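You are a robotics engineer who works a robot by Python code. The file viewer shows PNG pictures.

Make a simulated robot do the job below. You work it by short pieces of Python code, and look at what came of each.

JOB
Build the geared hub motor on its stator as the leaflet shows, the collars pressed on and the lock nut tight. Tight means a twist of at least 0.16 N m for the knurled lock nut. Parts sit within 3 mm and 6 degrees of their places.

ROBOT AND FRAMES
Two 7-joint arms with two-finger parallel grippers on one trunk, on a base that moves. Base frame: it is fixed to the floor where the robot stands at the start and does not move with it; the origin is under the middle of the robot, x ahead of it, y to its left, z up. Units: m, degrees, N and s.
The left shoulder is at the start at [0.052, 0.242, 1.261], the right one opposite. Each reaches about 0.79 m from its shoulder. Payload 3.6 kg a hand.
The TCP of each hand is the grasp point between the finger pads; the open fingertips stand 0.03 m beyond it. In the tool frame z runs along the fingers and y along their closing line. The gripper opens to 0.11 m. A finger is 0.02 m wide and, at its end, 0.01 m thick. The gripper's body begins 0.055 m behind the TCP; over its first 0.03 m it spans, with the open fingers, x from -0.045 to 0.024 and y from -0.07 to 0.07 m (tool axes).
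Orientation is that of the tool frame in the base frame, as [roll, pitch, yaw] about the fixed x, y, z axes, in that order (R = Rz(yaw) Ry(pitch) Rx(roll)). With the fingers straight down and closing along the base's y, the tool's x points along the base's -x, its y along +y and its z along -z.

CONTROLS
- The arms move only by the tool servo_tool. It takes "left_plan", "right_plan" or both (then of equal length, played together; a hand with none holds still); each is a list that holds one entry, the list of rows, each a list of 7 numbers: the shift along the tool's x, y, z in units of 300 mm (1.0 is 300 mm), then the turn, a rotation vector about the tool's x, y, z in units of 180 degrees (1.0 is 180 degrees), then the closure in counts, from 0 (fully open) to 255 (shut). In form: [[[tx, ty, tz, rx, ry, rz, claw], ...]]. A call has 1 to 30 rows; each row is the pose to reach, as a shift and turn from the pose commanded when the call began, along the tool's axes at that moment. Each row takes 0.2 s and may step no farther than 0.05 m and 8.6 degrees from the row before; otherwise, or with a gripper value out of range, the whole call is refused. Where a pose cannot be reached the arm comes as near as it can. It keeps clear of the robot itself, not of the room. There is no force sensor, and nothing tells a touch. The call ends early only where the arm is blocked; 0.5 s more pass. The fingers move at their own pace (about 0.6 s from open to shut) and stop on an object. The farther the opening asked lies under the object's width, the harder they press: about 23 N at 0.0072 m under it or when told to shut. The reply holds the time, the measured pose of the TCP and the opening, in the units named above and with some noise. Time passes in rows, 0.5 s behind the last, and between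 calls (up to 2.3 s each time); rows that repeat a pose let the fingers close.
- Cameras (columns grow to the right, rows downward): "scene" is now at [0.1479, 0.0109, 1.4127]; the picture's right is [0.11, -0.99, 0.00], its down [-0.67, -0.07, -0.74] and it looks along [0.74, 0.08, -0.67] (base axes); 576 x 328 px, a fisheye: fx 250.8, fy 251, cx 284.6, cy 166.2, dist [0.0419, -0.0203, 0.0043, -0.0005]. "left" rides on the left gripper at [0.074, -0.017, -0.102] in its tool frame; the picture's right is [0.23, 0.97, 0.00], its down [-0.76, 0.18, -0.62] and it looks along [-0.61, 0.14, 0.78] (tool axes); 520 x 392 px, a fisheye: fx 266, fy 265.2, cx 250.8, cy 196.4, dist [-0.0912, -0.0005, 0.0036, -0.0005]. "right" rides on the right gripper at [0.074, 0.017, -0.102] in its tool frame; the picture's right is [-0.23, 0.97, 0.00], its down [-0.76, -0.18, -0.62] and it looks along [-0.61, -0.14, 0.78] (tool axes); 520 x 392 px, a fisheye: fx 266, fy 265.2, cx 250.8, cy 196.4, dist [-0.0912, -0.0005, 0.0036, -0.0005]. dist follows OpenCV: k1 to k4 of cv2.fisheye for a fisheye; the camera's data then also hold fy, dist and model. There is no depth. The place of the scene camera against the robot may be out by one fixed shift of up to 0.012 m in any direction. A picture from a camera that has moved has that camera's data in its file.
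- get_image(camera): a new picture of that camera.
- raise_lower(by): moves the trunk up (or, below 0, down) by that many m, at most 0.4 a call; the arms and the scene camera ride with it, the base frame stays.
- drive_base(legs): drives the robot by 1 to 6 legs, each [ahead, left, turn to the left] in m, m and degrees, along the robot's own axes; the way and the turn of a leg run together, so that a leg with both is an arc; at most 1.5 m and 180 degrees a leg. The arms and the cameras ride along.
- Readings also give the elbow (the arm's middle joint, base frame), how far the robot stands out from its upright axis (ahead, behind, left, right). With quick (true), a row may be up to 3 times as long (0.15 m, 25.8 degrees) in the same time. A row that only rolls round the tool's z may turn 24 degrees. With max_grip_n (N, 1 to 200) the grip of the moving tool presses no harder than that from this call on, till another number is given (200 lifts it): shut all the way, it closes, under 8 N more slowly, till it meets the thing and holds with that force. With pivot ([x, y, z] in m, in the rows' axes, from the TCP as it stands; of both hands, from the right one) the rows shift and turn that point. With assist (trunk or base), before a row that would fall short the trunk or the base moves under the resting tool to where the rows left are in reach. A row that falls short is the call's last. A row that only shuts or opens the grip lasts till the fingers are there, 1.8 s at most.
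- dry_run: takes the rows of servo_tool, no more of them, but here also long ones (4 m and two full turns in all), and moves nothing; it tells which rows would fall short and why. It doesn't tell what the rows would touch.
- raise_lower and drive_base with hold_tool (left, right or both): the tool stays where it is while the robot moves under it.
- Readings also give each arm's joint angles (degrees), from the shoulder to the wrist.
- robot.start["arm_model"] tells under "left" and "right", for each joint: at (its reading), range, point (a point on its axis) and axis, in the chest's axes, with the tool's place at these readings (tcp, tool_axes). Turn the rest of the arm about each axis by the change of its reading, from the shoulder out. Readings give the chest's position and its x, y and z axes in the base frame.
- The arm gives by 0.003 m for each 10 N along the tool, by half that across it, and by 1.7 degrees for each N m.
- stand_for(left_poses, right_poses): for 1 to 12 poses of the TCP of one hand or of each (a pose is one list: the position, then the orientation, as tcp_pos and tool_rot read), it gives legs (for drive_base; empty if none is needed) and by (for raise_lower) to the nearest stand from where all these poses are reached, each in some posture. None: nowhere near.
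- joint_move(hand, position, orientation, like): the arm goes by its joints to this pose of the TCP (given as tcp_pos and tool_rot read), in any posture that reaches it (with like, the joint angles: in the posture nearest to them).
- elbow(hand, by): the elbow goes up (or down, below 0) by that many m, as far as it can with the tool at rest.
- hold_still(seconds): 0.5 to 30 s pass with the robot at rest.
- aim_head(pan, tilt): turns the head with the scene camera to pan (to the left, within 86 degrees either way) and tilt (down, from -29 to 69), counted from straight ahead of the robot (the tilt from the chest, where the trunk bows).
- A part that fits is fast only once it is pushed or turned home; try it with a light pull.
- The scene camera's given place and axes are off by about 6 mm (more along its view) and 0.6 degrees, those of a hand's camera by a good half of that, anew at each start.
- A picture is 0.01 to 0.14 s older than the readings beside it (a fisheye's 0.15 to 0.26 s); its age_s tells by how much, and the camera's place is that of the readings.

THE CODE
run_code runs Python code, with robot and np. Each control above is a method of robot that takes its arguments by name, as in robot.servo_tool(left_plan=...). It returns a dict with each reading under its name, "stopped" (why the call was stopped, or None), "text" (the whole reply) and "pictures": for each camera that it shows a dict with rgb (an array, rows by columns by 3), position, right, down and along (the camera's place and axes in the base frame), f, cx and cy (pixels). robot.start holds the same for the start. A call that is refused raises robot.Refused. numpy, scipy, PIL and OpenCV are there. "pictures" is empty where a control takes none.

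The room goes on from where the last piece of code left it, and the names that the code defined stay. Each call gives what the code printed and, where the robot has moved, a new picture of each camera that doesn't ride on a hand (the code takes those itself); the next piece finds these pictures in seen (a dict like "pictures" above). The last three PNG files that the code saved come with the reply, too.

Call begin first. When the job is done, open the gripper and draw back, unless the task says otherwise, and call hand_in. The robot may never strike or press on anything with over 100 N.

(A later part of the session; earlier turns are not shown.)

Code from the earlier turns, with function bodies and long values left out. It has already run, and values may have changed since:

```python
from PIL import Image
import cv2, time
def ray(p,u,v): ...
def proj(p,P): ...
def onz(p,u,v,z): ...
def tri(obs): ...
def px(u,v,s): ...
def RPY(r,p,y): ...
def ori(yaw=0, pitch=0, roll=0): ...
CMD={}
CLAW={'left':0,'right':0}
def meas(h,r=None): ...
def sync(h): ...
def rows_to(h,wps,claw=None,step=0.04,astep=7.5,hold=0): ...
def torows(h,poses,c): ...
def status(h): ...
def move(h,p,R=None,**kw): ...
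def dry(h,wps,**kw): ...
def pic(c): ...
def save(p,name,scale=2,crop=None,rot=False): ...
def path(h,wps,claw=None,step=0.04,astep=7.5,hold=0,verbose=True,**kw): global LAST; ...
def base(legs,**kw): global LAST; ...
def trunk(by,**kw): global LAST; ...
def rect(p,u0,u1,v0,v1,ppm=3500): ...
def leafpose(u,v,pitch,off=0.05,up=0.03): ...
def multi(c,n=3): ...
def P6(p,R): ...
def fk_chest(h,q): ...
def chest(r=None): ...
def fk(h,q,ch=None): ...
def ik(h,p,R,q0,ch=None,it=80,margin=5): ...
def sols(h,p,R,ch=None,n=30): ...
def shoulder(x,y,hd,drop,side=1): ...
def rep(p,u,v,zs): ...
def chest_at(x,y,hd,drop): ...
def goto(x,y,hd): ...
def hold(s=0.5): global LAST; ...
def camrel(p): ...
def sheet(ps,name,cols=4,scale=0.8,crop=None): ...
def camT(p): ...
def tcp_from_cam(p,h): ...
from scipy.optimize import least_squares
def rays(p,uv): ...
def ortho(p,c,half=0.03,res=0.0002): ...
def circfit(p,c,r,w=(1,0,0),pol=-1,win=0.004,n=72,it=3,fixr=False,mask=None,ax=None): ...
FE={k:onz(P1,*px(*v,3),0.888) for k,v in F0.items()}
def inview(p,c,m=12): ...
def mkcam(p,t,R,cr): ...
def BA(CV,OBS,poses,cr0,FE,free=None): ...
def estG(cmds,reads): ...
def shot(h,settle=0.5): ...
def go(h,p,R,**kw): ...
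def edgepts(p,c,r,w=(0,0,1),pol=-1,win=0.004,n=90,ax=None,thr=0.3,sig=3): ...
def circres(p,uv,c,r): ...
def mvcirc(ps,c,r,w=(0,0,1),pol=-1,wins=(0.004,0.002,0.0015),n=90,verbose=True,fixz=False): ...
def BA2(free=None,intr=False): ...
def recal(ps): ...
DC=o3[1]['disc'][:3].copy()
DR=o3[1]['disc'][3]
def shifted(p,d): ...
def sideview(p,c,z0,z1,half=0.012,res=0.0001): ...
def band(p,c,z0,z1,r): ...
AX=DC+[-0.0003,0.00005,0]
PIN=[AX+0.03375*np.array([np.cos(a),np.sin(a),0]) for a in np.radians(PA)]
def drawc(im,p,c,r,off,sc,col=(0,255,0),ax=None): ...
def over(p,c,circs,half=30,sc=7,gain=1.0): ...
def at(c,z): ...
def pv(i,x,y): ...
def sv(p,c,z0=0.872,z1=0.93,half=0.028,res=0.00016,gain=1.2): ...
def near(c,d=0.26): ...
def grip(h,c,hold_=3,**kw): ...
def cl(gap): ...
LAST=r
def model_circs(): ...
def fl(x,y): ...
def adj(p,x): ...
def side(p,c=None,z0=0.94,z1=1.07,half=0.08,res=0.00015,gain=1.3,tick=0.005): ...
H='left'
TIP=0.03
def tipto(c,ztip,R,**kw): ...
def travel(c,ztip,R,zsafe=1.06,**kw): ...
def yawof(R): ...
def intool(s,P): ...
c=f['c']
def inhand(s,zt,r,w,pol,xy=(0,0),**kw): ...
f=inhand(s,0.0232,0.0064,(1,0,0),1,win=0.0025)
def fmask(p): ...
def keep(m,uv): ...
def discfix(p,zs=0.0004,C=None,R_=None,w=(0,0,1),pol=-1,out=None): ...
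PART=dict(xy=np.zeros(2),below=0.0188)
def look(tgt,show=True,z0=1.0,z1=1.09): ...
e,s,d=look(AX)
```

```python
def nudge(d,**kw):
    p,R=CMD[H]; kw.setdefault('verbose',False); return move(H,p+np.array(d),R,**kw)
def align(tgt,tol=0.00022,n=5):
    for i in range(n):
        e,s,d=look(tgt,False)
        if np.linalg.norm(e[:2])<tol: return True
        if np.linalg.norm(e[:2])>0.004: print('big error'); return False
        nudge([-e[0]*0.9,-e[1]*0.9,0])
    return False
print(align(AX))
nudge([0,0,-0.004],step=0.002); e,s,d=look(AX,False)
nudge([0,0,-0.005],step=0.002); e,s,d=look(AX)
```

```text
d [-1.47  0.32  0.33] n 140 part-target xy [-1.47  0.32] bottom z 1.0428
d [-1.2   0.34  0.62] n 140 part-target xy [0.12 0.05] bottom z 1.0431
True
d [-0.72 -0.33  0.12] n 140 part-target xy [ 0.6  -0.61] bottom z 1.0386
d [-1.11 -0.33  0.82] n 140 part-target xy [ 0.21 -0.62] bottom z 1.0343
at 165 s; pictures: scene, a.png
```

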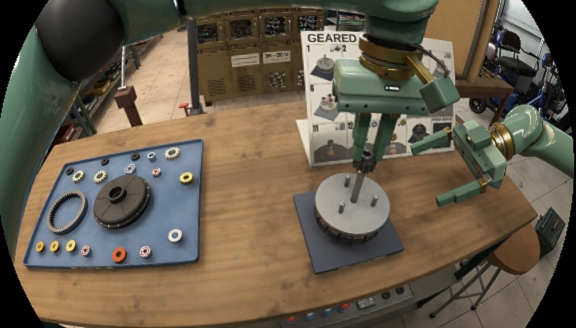

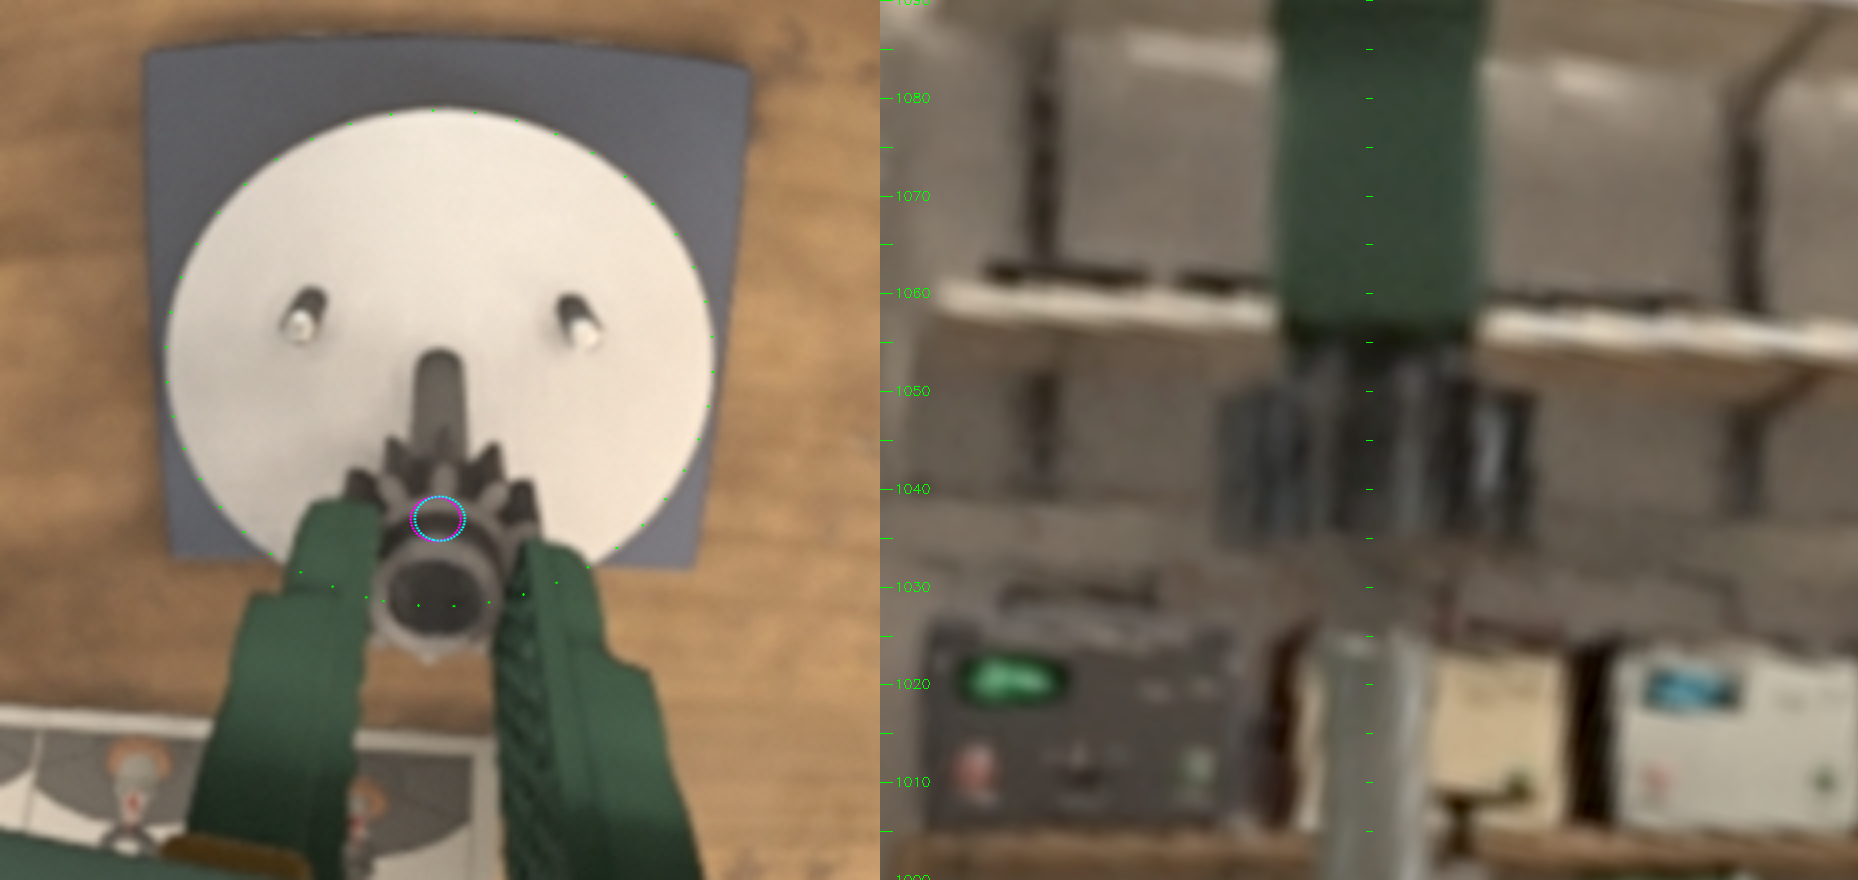

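```python
def descend(tgt,zend,steps=0.012,gain=0.7,lag=0.0018,first=None):
    e,s,d=look(tgt,False); d0=d[2]
    while True:
        zb=CMD[H][0][2]-TIP-PART['below']
        if zb<=zend+1e-5: return True
        dz=min(first or steps,zb-zend); first=None; c=np.clip(-e[:2]*gain,-0.0007,0.0007)
        nudge([c[0],c[1],-dz],step=0.004); e,s,d=look(tgt,False)
        if d[2]-d0>lag: print('LAG'); return False
print(descend(AX,DC[2]+0.001,first=0.008))
e,s,d=look(AX,True,0.94,1.05)
```

```text
d [-1.11 -0.33  0.95] n 140 part-target xy [ 0.21 -0.61] bottom z 1.0344
d [-0.97 -0.57  0.74] n 139 part-target xy [ 0.2  -0.43] bottom z 1.0262
d [-1.08 -0.67  0.5 ] n 139 part-target xy [-0.05 -0.23] bottom z 1.014
d [-1.22 -0.89  1.19] n 145 part-target xy [-0.15 -0.29] bottom z 1.0027
d [-1.33 -1.08  1.07] n 138 part-target xy [-0.15 -0.27] bottom z 0.9906
d [-1.48 -1.21  0.92] n 136 part-target xy [-0.2  -0.21] bottom z 0.9784
d [-1.66 -1.35  0.77] n 135 part-target xy [-0.24 -0.2 ] bottom z 0.9663
d [-1.82 -1.56  0.94] n 136 part-target xy [-0.23 -0.27] bottom z 0.9558
True
d [-1.83 -1.57  0.91] n 136 part-target xy [-0.24 -0.28] bottom z 0.9558
at 176 s; pictures: scene, a.png
```

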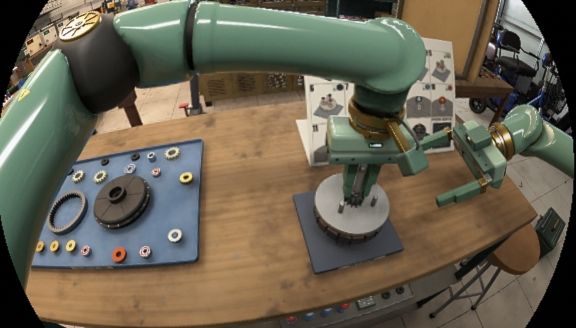

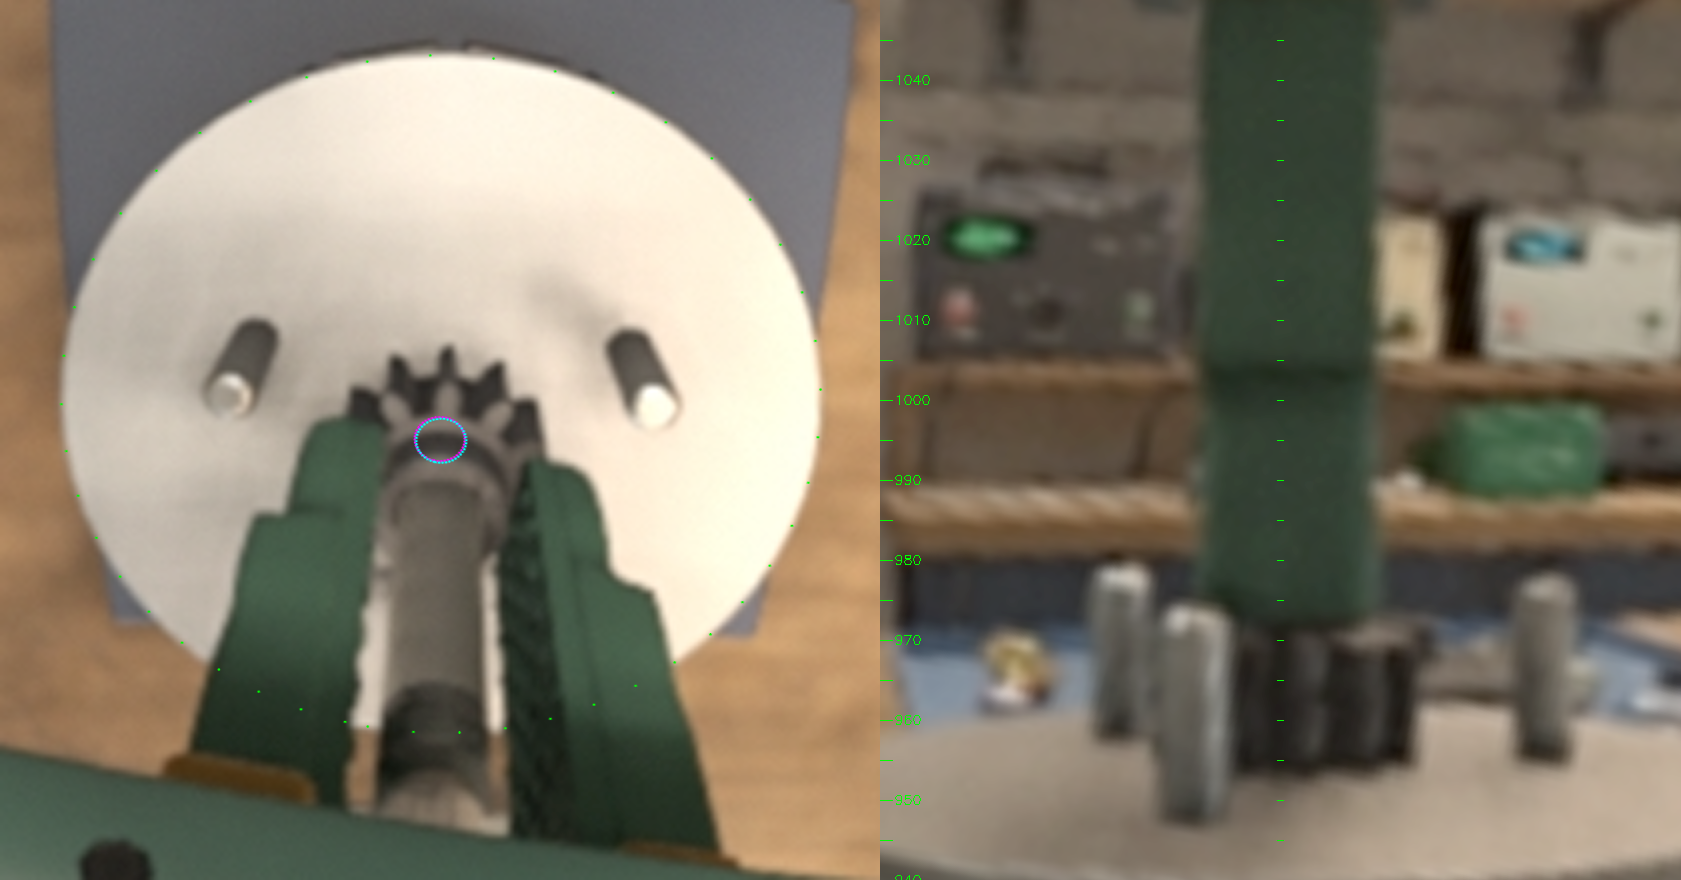

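```python
nudge([0.0-0.0006,-0.0006,-0.002],step=0.002); e,s,d=look(AX,False)
grip(H,cl(0.026),3)
nudge([0,0,0.03],step=0.01); nudge([0,0,0.06],step=0.02)
s=shot(H); sf=shifted(s,discfix(s)); r=shot('right',0)
save(np.hstack([ortho(sf,at(AX,DC[2]+0.017),0.05,0.000125),side(r,AX,0.94,1.04,0.05,0.000125)[:800]]),'a.png',1)
```

```text
d [-1.21 -0.88  1.8 ] n 137 part-target xy [-0.22 -0.2 ] bottom z 0.9547
left pos [ 0.6826 -0.1534  1.0025] err(mm) [-0.7  0.1  0.8] roterr [ 0.2  0.2 -0.1] gap 0.0258 J [119.0, -8.4, -101.2, 77.9, 140.2, -97.1, 112.3] t 178.7
at 181 s; pictures: scene, a.png
```

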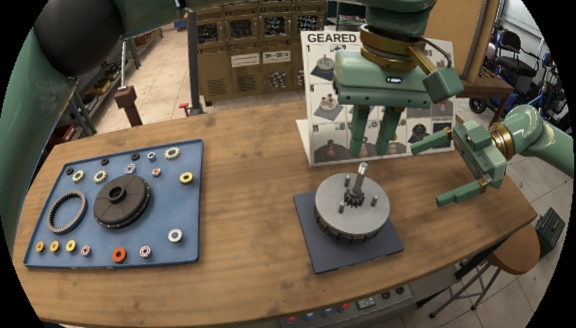

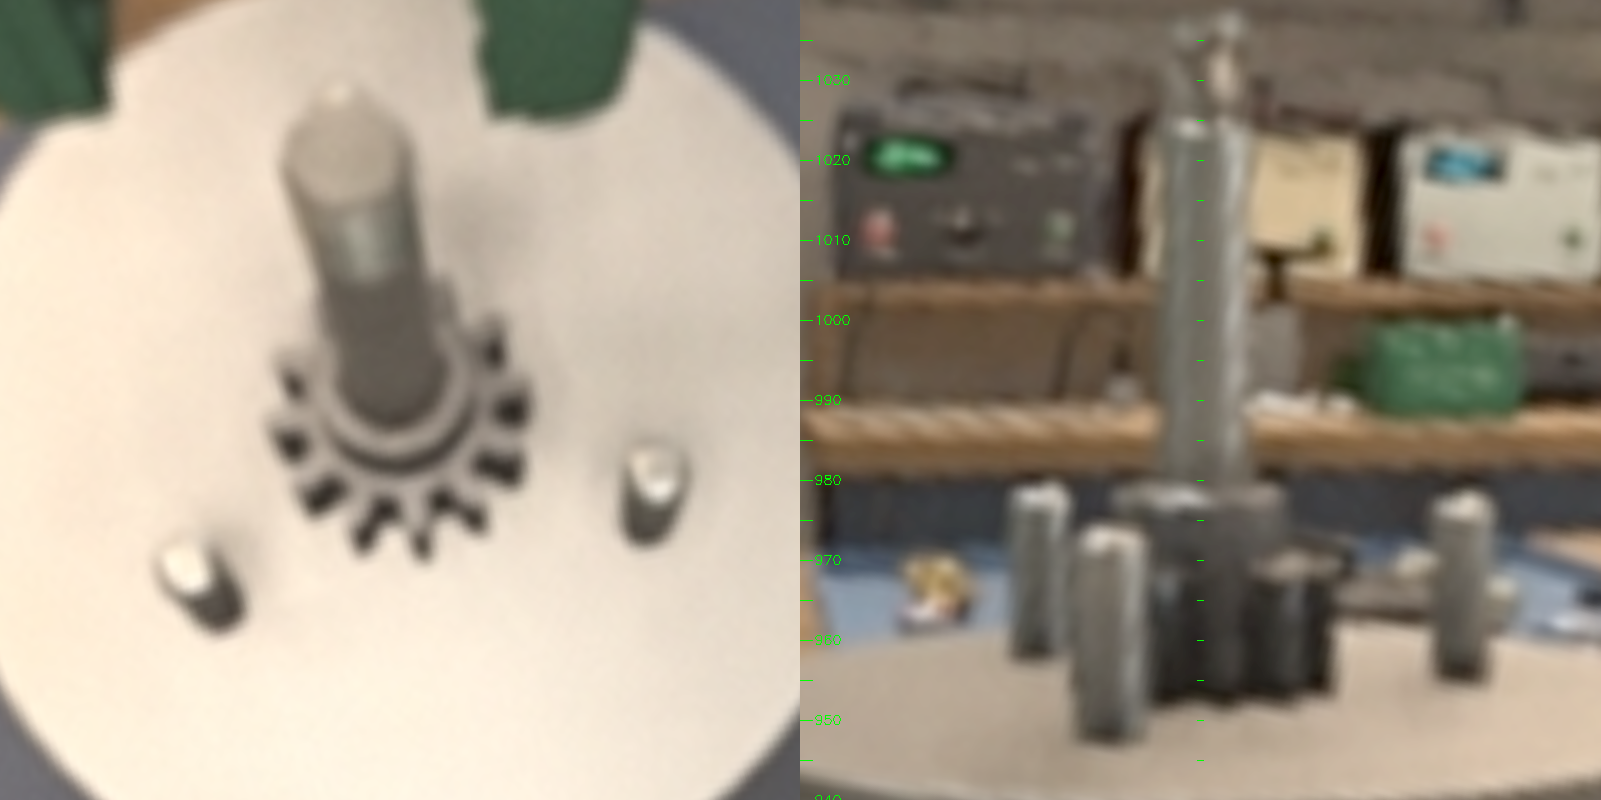

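```python
def pick(key,yaw,ztip,open_,r,w,pol,zsafe=1.06,close=True,hover=0.012,show=True,win=0.003,zf=None):
    c=FE[key].copy() if zf is None else at(FE[key],zf); R=ori(yaw)
    if abs(CLAW[H]-cl(open_))>1: CLAW[H]=cl(open_)
    if not travel(c,FE[key][2]+hover,R,zsafe=zsafe,verbose=False): return None
    for zt in(FE[key][2]+0.003,ztip):
        s=shot(H); f=circfit(s,c,r,w,pol,win=win); print('see',(intool(s,f['c'])*1000).round(2),round(f['r']*1000,2),round(f['inl'],2))
        if f['inl']<0.5 or abs(f['r']-r)>0.001: save(over(s,c,[(f['c'],f['r'])],60,8,1.3),'a.png',1); print('BAD FIT'); return None
        c=f['c']; tipto(c,zt,R,step=0.006,verbose=False)
    s=shot(H); f=circfit(s,c,r,w,pol,win=0.002); t=intool(s,f['c']); print('see',(t*1000).round(2),round(f['r']*1000,2),round(f['inl'],2),'gap',s['gap'])
    if np.linalg.norm(t[:2])>0.0005: tipto(f['c'],ztip,R,verbose=False)
    PART.update(key=key,zt=t[2],r=r,w=w,pol=pol,below=0,xy=np.zeros(2))
    if show: save(over(s,c,[(f['c'],f['r'])],60,8,1.3),'a.png',1)
    return s
def close_lift(width,bottom,lift=0.025,name='b.png'):
    PART['below']=CMD[H][0][2]-TIP-bottom
    grip(H,cl(width+0.004),1,verbose=False); grip(H,255,3,verbose=False); print('gap',LAST[H+'_finger_gap'])
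    nudge([0,0,0.006],step=0.003); nudge([0,0,lift-0.006],step=0.01)
    return check_hand(name)
def check_hand(name='b.png'):
    s=shot(H); f=inhand(s,PART['zt'],PART['r'],PART['w'],PART['pol'],xy=PART['xy'],win=0.002)
    print('in hand',(f['t']*1000).round(2),round(f['r']*1000,2),round(f['inl'],2),'gap',s['gap'],'below',round(PART['below'],4)); PART['xy']=f['t'][:2]
    if name: save(over(s,f['c'],[(f['c'],f['r'])],60,7,1.3),name,1)
    return s,f
s=pick('w3',11,0.891,0.038,0.0137,(1,0,0),-1)
```

```text
NOT REACHABLE left hand would fall short: row 3 (row 3: joint 1, 5 at its end (1 is at the shoulder); short by 0.02 m and 0.0 degrees; another posture of the arm reaches the last pose; with assist the robot looks for a place from which the rows are in reach)
at 181 s; pictures: scene
```

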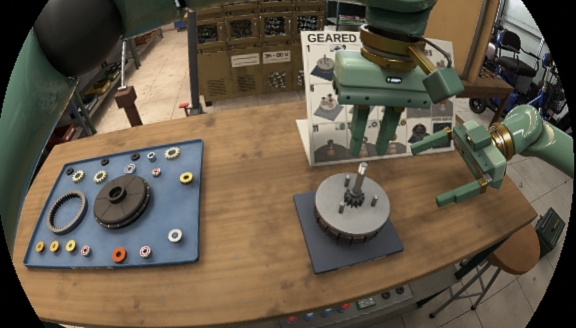

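```python
def travel(c,ztip,R,zsafe=None,zhigh=None,zlow=None,y1=None,**kw):
    p0,R0_=CMD[H]; tgt=np.array([c[0],c[1],ztip])-R.apply([0,0,TIP]); b=max(PART.get('below',0),0)
    zh=zhigh or 1.052+b+TIP; zl=zlow or 0.955+b+TIP
    a_st=p0[1]<0.03; b_st=tgt[1]<0.03; pts=[]
    if a_st and b_st: pts=[at(p0,max(zh,p0[2])),at(tgt,max(zh,tgt[2]))]
    elif a_st: pts=[at(p0,max(zh,p0[2])),np.array([0.70,-0.01,zh]),np.array([0.70,0.14,zl+0.02]),at(tgt,max(zl,tgt[2]))]
    elif b_st: pts=[at(p0,max(zl,p0[2])),np.array([0.70,0.14,zl+0.02]),np.array([0.70,-0.01,zh]),at(tgt,max(zh,tgt[2]))]
    else: pts=[at(p0,max(zl,p0[2])),at(tgt,max(zl,tgt[2]))]
    y0=yawof(R0_); y1=yawof(R) if y1 is None else y1
    L=np.r_[0,np.cumsum([np.linalg.norm(pts[i+1]-pts[i]) for i in range(len(pts)-1)])]+1e-9*np.arange(len(pts)); wps=[]
    if pts[0][2]>p0[2]+1e-4: wps.append((pts[0],R0_))
    for i in range(1,len(pts)):
        ya,yb=y0+(y1-y0)*L[i-1]/L[-1],y0+(y1-y0)*L[i]/L[-1]; n=max(1,int(np.ceil(abs(yb-ya)/90)))
        for j in range(1,n+1): wps.append((pts[i-1]+(pts[i]-pts[i-1])*j/n,ori(ya+(yb-ya)*j/n)))
    wps[-1]=(wps[-1][0],R)
    if pts[-1][2]>tgt[2]+1e-4: wps.append((tgt,R))
    t=dry(H,wps)
    if 'every row' not in t: print('NOT REACHABLE',t); return False
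    return path(H,wps,**kw)
PART['below']=0
s=pick('w3',11,0.891,0.038,0.0137,(1,0,0),-1)
```

```text
see [ 0.49  0.08 42.  ] 13.75 1.0
see [ 0.16 -0.11 33.  ] 13.71 1.0
see [ 0.04 -0.02 25.24] 13.72 1.0 gap 0.0384
at 189 s; pictures: scene, a.png
```

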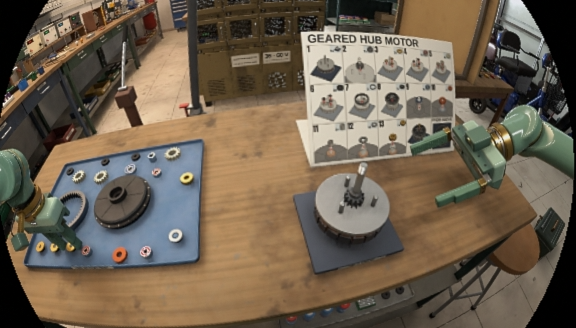

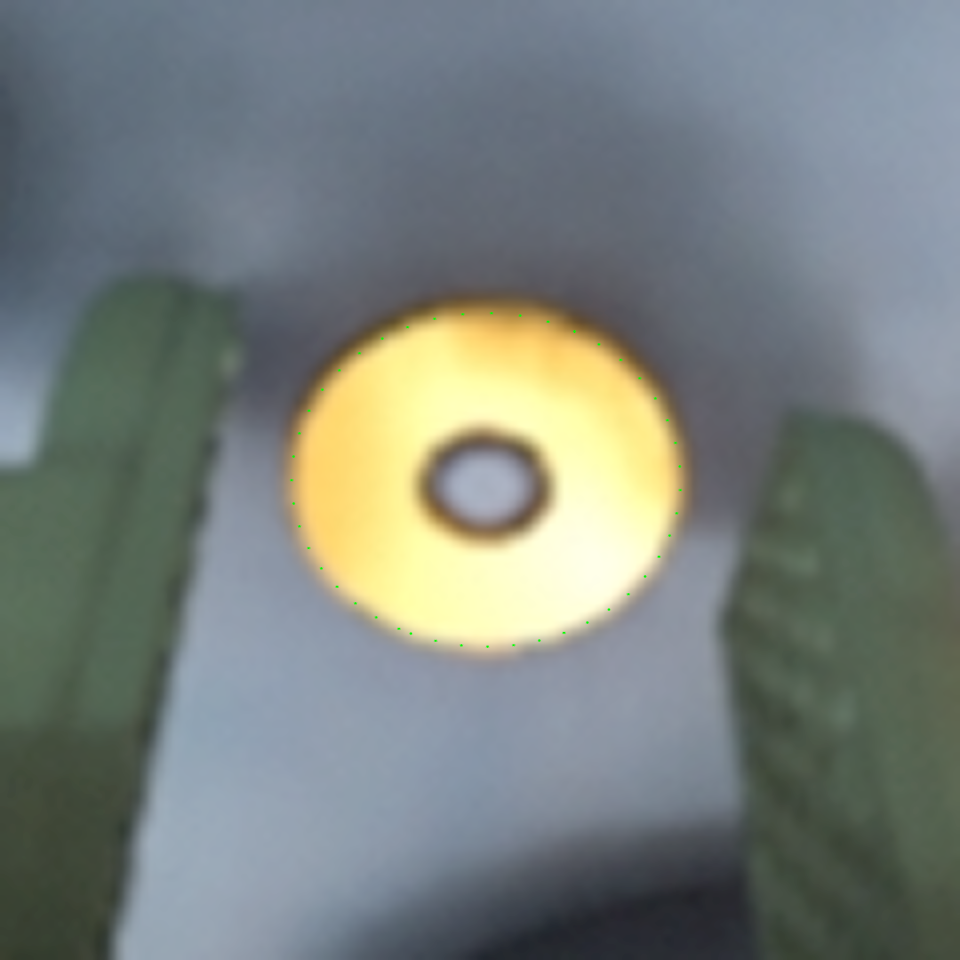

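```python
s,f=close_lift(0.028,0.8935)
```

```text
gap 0.0271
in hand [-0.23  0.5  25.24] 13.78 0.72 gap 0.0271 below -0.0025
at 193 s; pictures: scene, b.png
```

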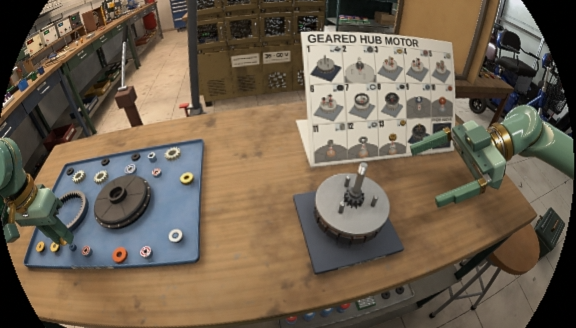

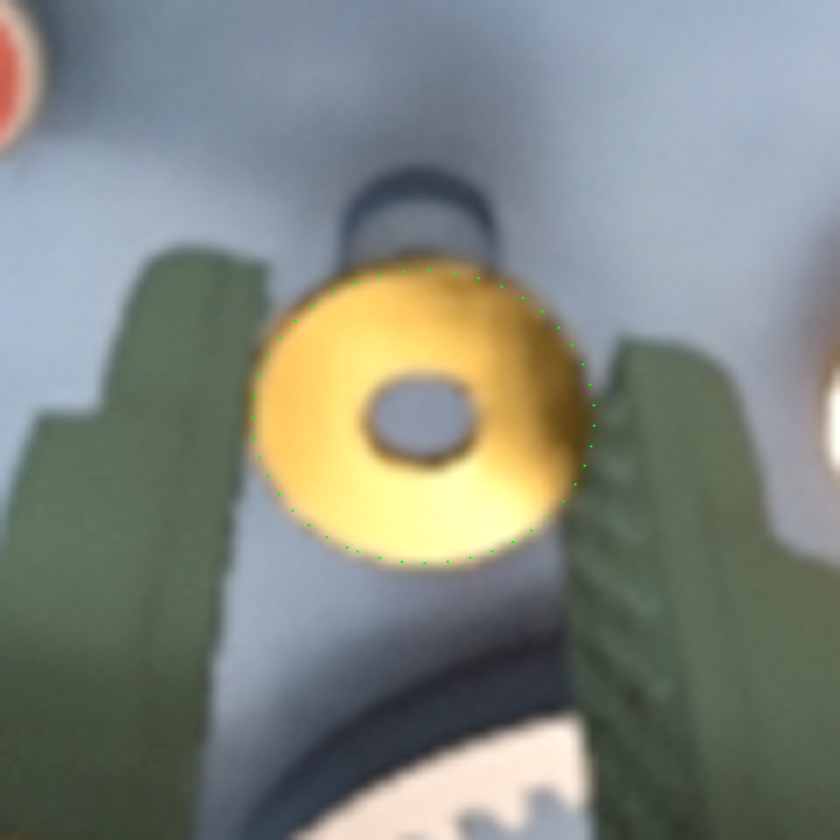

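```python
for w,r,pol in[((1,0,0),0.0046,1),((1,0,-1),0.0046,1),((1,0,-1),0.0138,-1)]:
    f=inhand(s,PART['zt'],r,w,pol,win=0.0015); print((f['t']*1000).round(2),f['r'],f['inl'])
PART.update(r=0.0046,w=(1,0,0),pol=1); s,f=check_hand(None)
PZ=0.977
def approach(tgt,ztop,yaw,gap=0.005,tol=0.0002,n=4,show=True,z0=None):
    R=ori(yaw); o=R.apply([*PART['xy'],0])
    if not travel(tgt-o,ztop+gap+0.004+PART['below'],R,verbose=False,y1=yaw): return None
    nudge([0,0,-0.004],step=0.002)
    for i in range(n):
        e,s,d=look(tgt,False)
        if np.linalg.norm(e[:2])>0.004: print('big error'); break
        if np.linalg.norm(e[:2])<tol and i>0: break
        nudge([-e[0],-e[1],-0.0008])
    z0=z0 or ztop-0.035
    return look(tgt,show,z0,z0+0.08)
e,s,d=approach(PIN[1],PZ,-49)
```

```text
[-0.2   0.31 25.24] 0.004704106411299635 1.0
[ 0.22  0.31 25.24] 0.004244045121459314 1.0
[-0.08  0.46 25.24] 0.013977982243850875 0.8333333333333334
in hand [-0.23  0.31 25.24] 4.71 1.0 gap 0.0271 below -0.0025
d [0.3  0.4  0.28] n 113 part-target xy [0.3 0.4] bottom z 0.9823
d [-0.27  0.25  0.02] n 114 part-target xy [-0.57 -0.15] bottom z 0.9812
d [ 0.03 -0.25  0.1 ] n 113 part-target xy [ 0.31 -0.5 ] bottom z 0.9805
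d [ 0.46 -0.   -0.28] n 113 part-target xy [0.43 0.24] bottom z 0.9793
d [ 0.34 -0.07 -0.16] n 114 part-target xy [-0.13 -0.06] bottom z 0.9786
at 204 s; pictures: scene, a.png
```

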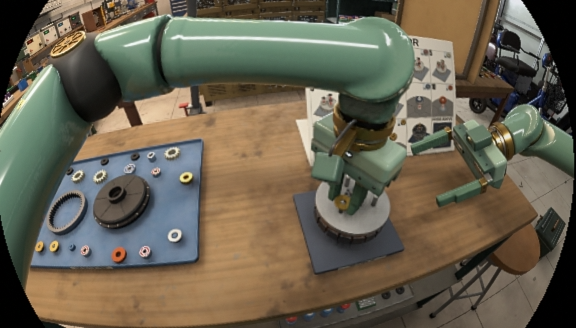

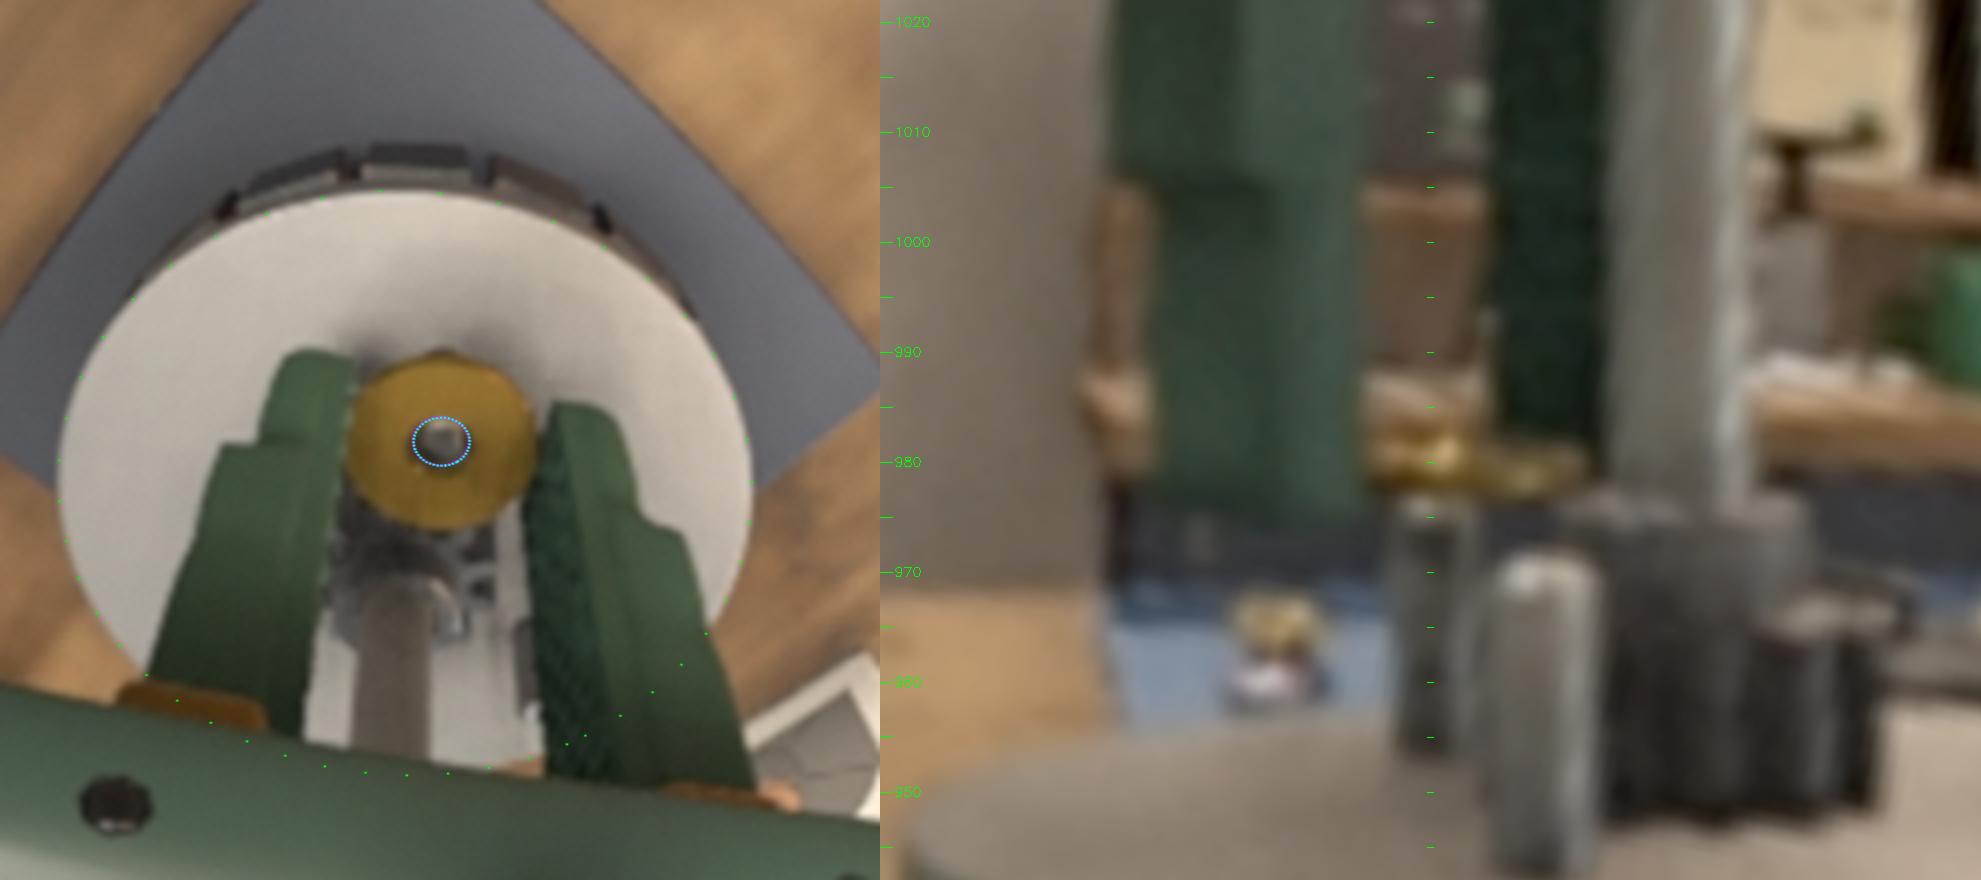

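```python
def down(dz,tgt,show=False,step=0.003,z0=0.945):
    nudge([0,0,-dz],step=step); return look(tgt,show,z0,z0+0.07)
down(0.005,PIN[1]); check_hand(None)
zb=CMD[H][0][2]-TIP; e,s,d=down(zb-0.9575,PIN[1],True); check_hand(None);
```

```text
d [0.47 0.   0.29] n 114 part-target xy [0. 0.] bottom z 0.9741
in hand [-0.45  0.35 25.24] 5.04 0.97 gap 0.0271 below -0.0025
d [0.39 0.13 0.02] n 106 part-target xy [ 0.1 -0. ] bottom z 0.96
in hand [-1.01  0.5  25.24] 5.38 0.74 gap 0.0271 below -0.0025
at 208 s; pictures: scene
```

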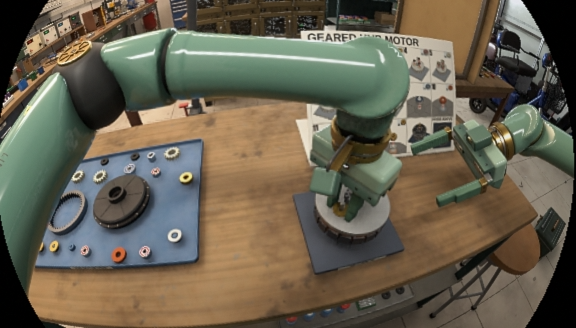

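```python
e,s,d=look(PIN[1],True,0.945,1.015)
import os; print(os.listdir('.'), os.path.getmtime('a.png'), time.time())
```

```text
d [ 0.41  0.15 -0.  ] n 107 part-target xy [ 0.6  -0.31] bottom z 0.96
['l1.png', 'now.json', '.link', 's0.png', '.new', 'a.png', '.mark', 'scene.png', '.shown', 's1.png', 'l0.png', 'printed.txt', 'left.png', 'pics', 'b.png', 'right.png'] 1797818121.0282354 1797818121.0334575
at 208 s; pictures: scene
```

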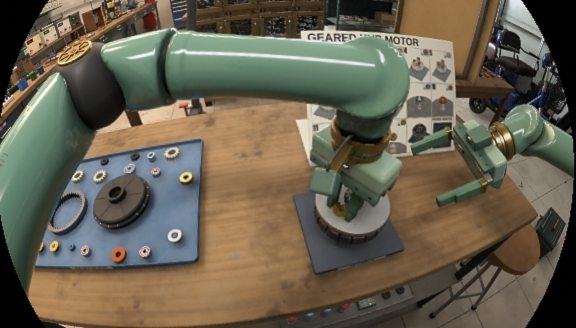

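```python
def save(p,name,scale=2,crop=None,rot=False):
    im=Image.fromarray(np.ascontiguousarray(p['rgb'] if isinstance(p,dict) else p))
    if crop: im=im.crop(crop)
    scale=min(scale,1700/im.width,1400/im.height)
    im=im.resize((int(im.width*scale),int(im.height*scale)),Image.BICUBIC)
    if rot: im=im.rotate(180)
    im.save(name)
save(np.array(Image.open('a.png')),'b.png',1)
```

```text
at 208 s; pictures: b.png
```

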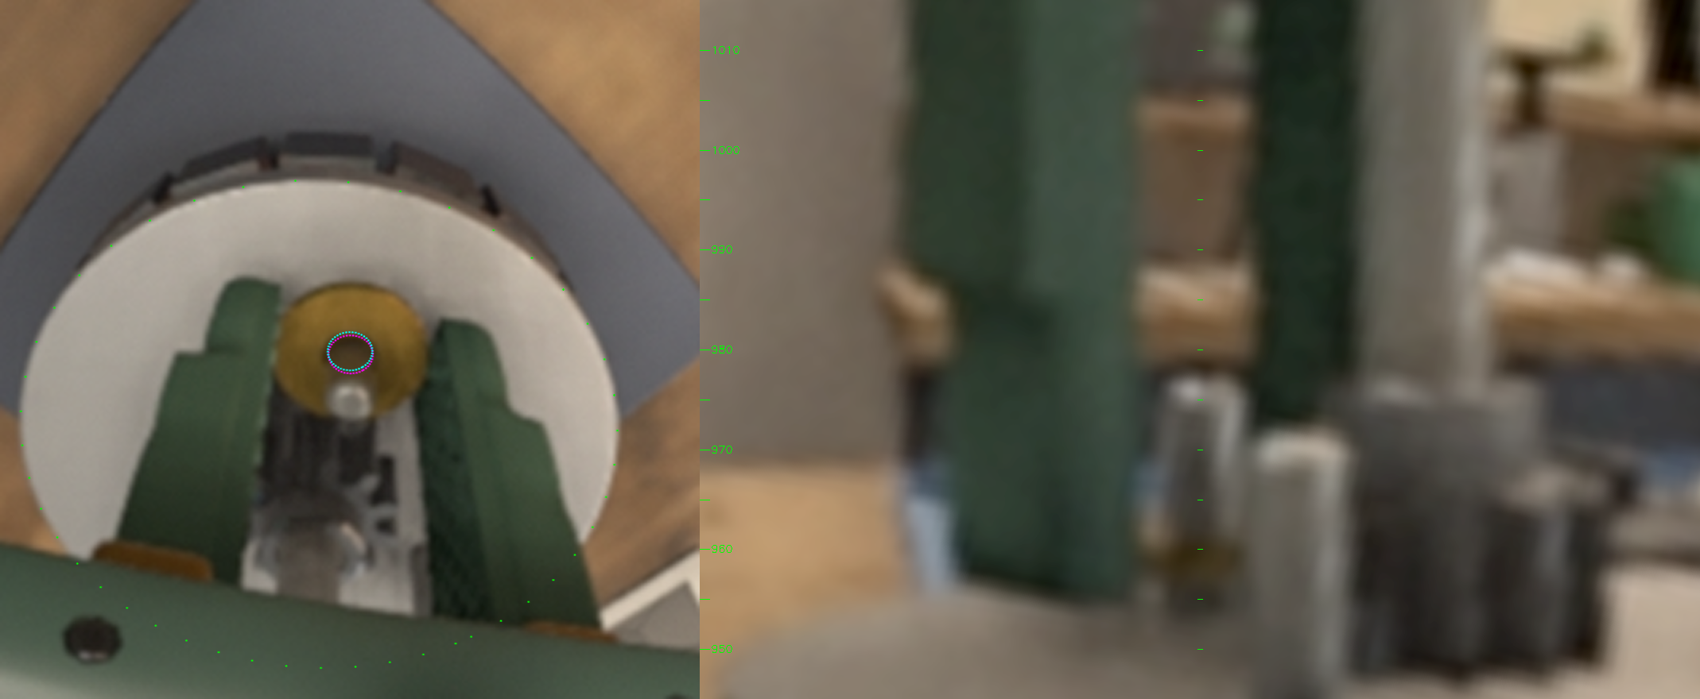

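```python
def release(open_,up=0.035,name='b.png',c=None,z=None):
    grip(H,cl(open_),3,verbose=False); nudge([0,0,0.01],step=0.005); nudge([0,0,up-0.01],step=0.015); PART['below']=0
    s=shot(H); sf=shifted(s,discfix(s)); r=shot('right',0)
    if name: save(np.hstack([over(sf,at(AX,0.96) if c is None else c,[],100,4,1.1),side(r,AX,0.94,1.04,0.07,0.000125)[:800]]),name,0.8)
    return sf
nudge([0,0,-0.0015]); sf=release(0.035,c=PIN[1])
def get_washer(k):
    s=pick(k,11,0.891,0.038,0.0137,(1,0,0),-1,show=False)
    if s is None: return False
    PART.update(r=0.0046,w=(1,0,0),pol=1); s,f=close_lift(0.028,0.8935,name=None); return f['inl']>0.7 and 0.026<s['gap']<0.029
if get_washer('w2'): e,s,d=approach(PIN[0],PZ,-169)
```

```text
see [-0.01  0.58 42.  ] 13.73 1.0
see [-0.3   0.48 33.  ] 13.75 1.0
see [ 0.09 -0.77 24.95] 13.71 1.0 gap 0.038
gap 0.0267
in hand [ 0.06  0.36 24.95] 4.69 1.0 gap 0.0267 below -0.0025
d [ 0.59 -0.33  0.96] n 92 part-target xy [ 0.59 -0.33] bottom z 0.983
d [0.82 0.13 1.17] n 93 part-target xy [0.23 0.46] bottom z 0.9824
d [0.89 0.22 1.04] n 90 part-target xy [0.07 0.09] bottom z 0.9814
d [0.94 0.25 0.99] n 93 part-target xy [0.12 0.12] bottom z 0.9814
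at 235 s; pictures: scene, b.png, a.png
```

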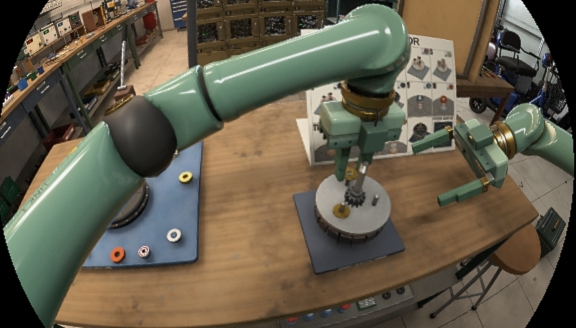

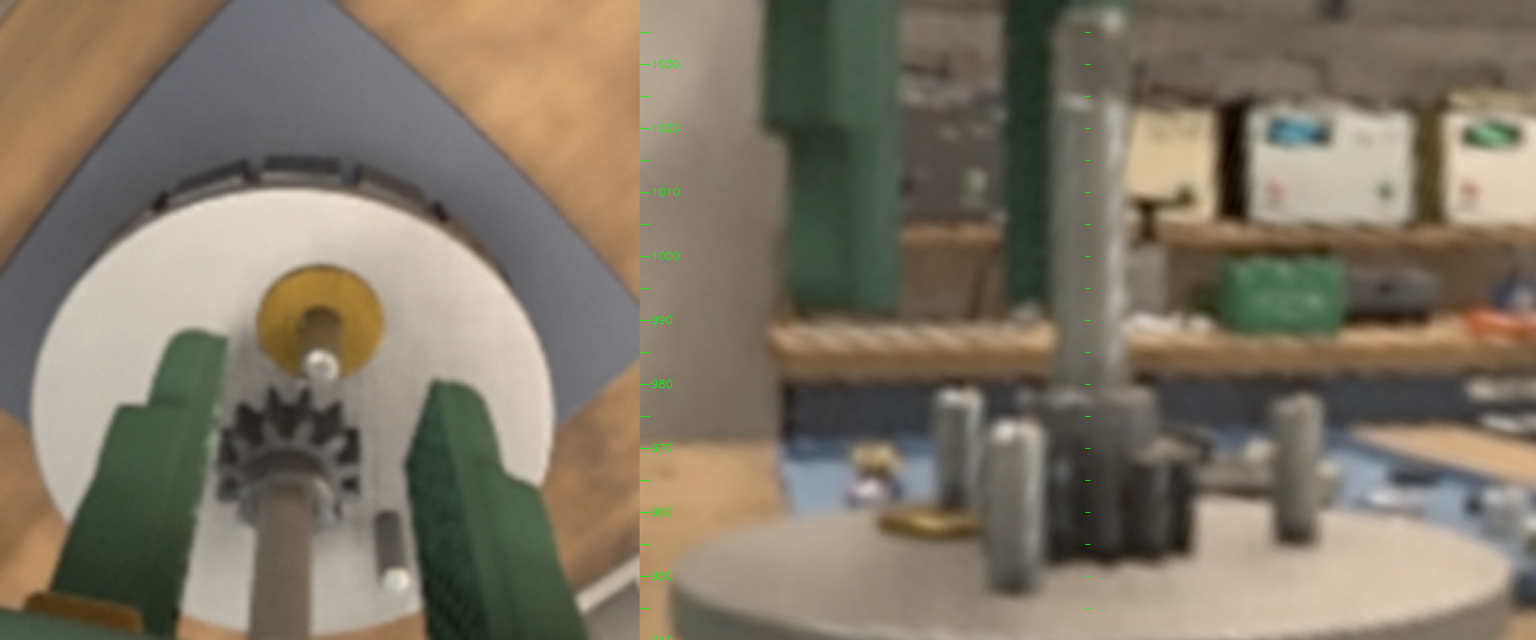

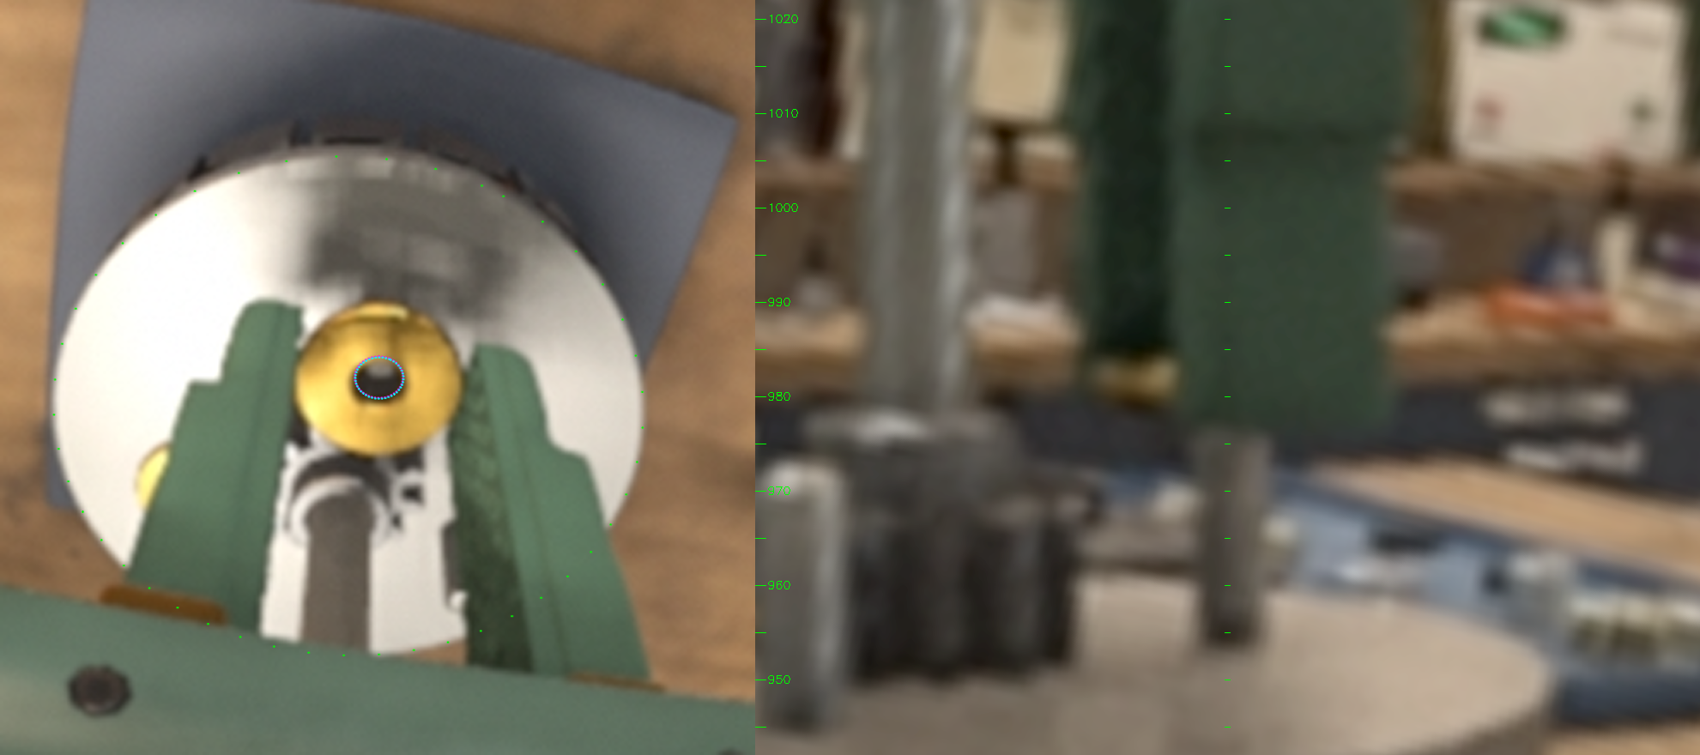

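```python
def thread(tgt,ztop,zend,e,d,first=0.004,show=True,z0=0.945,lag=0.0013):
    zb=lambda: CMD[H][0][2]-TIP-PART['below']
    dz=zb()+d[2]-ztop-0.0008
    if dz>0.001:
        nudge([-e[0]*0.5,-e[1]*0.5,-dz],step=0.002); e,s,d=look(tgt,False)
    d0=d[2]
    nudge([-e[0]*0.7,-e[1]*0.7,-first],step=0.0015); e,s,d=look(tgt,False)
    if d[2]-d0>lag: print('LAG'); look(tgt,True,z0,z0+0.08); return False
    while zb()>zend+1e-5:
        nudge([0,0,-min(0.009,zb()-zend)],step=0.003); e,s,d=look(tgt,False)
        if d[2]-d0>lag+0.0005: print('LAG'); look(tgt,True,z0,z0+0.08); return False
    if show: look(tgt,True,z0,z0+0.08)
    return True
thread(PIN[0],PZ,0.9580,e,d)
```

```text
d [1.1  0.02 1.11] n 89 part-target xy [ 0.22 -0.17] bottom z 0.9779
d [ 1.23 -0.2   0.35] n 89 part-target xy [ 0.2  -0.27] bottom z 0.9732
d [1.33 0.47 0.67] n 87 part-target xy [0.3 0.4] bottom z 0.9645
d [ 1.67 -0.15  0.75] n 79 part-target xy [ 0.64 -0.22] bottom z 0.9588
d [ 1.81 -0.03  0.93] n 82 part-target xy [ 0.78 -0.1 ] bottom z 0.9589
at 241 s; pictures: scene, a.png
```

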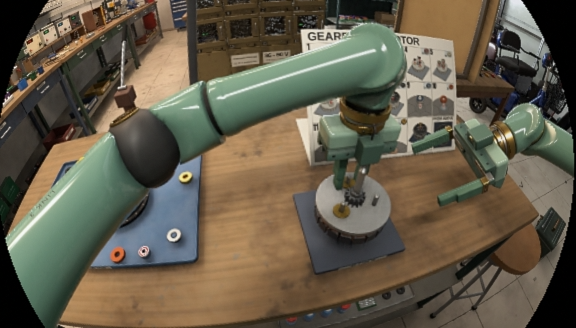

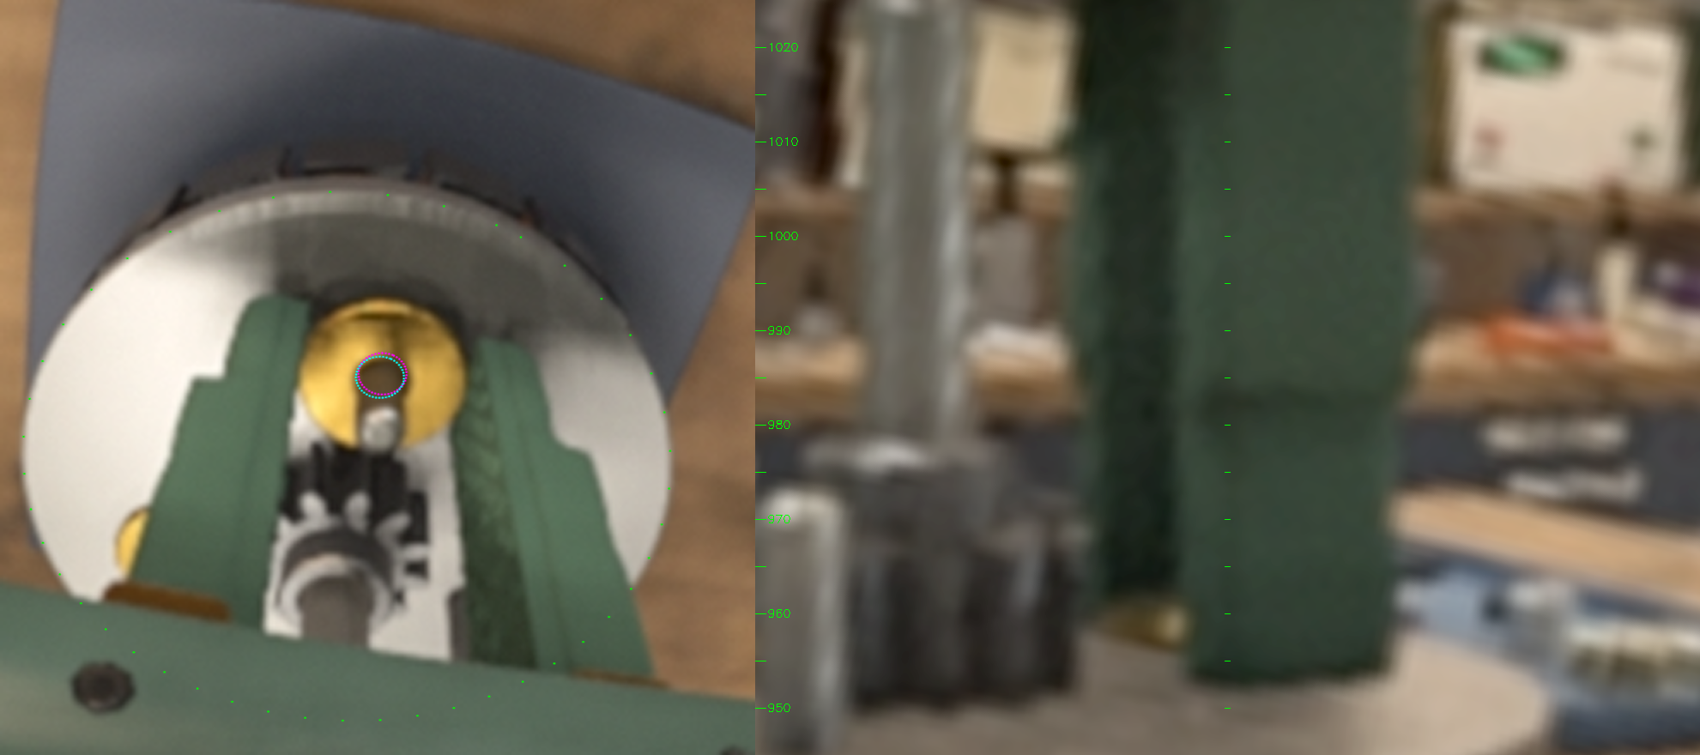

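```python
sf=release(0.035,c=PIN[0])
if get_washer('w1'): e,s,d=approach(PIN[2],PZ,50)
print(status(H))
```

```text
see [ 0.76 -0.15 42.  ] 13.68 1.0
see [-0.86  0.36 33.  ] 13.75 1.0
see [-0.04  0.46 25.23] 13.75 1.0 gap 0.0377
gap 0.0267
in hand [-0.22  0.3  25.23] 4.71 1.0 gap 0.0267 below -0.0025
d [ 0.15 -0.5  -0.6 ] n 112 part-target xy [ 0.15 -0.5 ] bottom z 0.9814
d [-0.32 -0.22 -0.27] n 113 part-target xy [-0.47  0.27] bottom z 0.9809
d [-0.25 -0.28  0.01] n 112 part-target xy [ 0.08 -0.06] bottom z 0.9804
d [-0.24 -0.26 -0.03] n 113 part-target xy [ 0.08 -0.03] bottom z 0.9804
left pos [ 0.6721 -0.1865  1.0074] err(mm) [ 0.4 -0.3 -0.5] roterr [ 0.  -0.1 -0. ] gap 0.0267 J [116.5, -13.8, -96.4, 72.3, 139.4, -102.7, 166.6] t 266.8
at 267 s; pictures: scene, b.png, a.png
```

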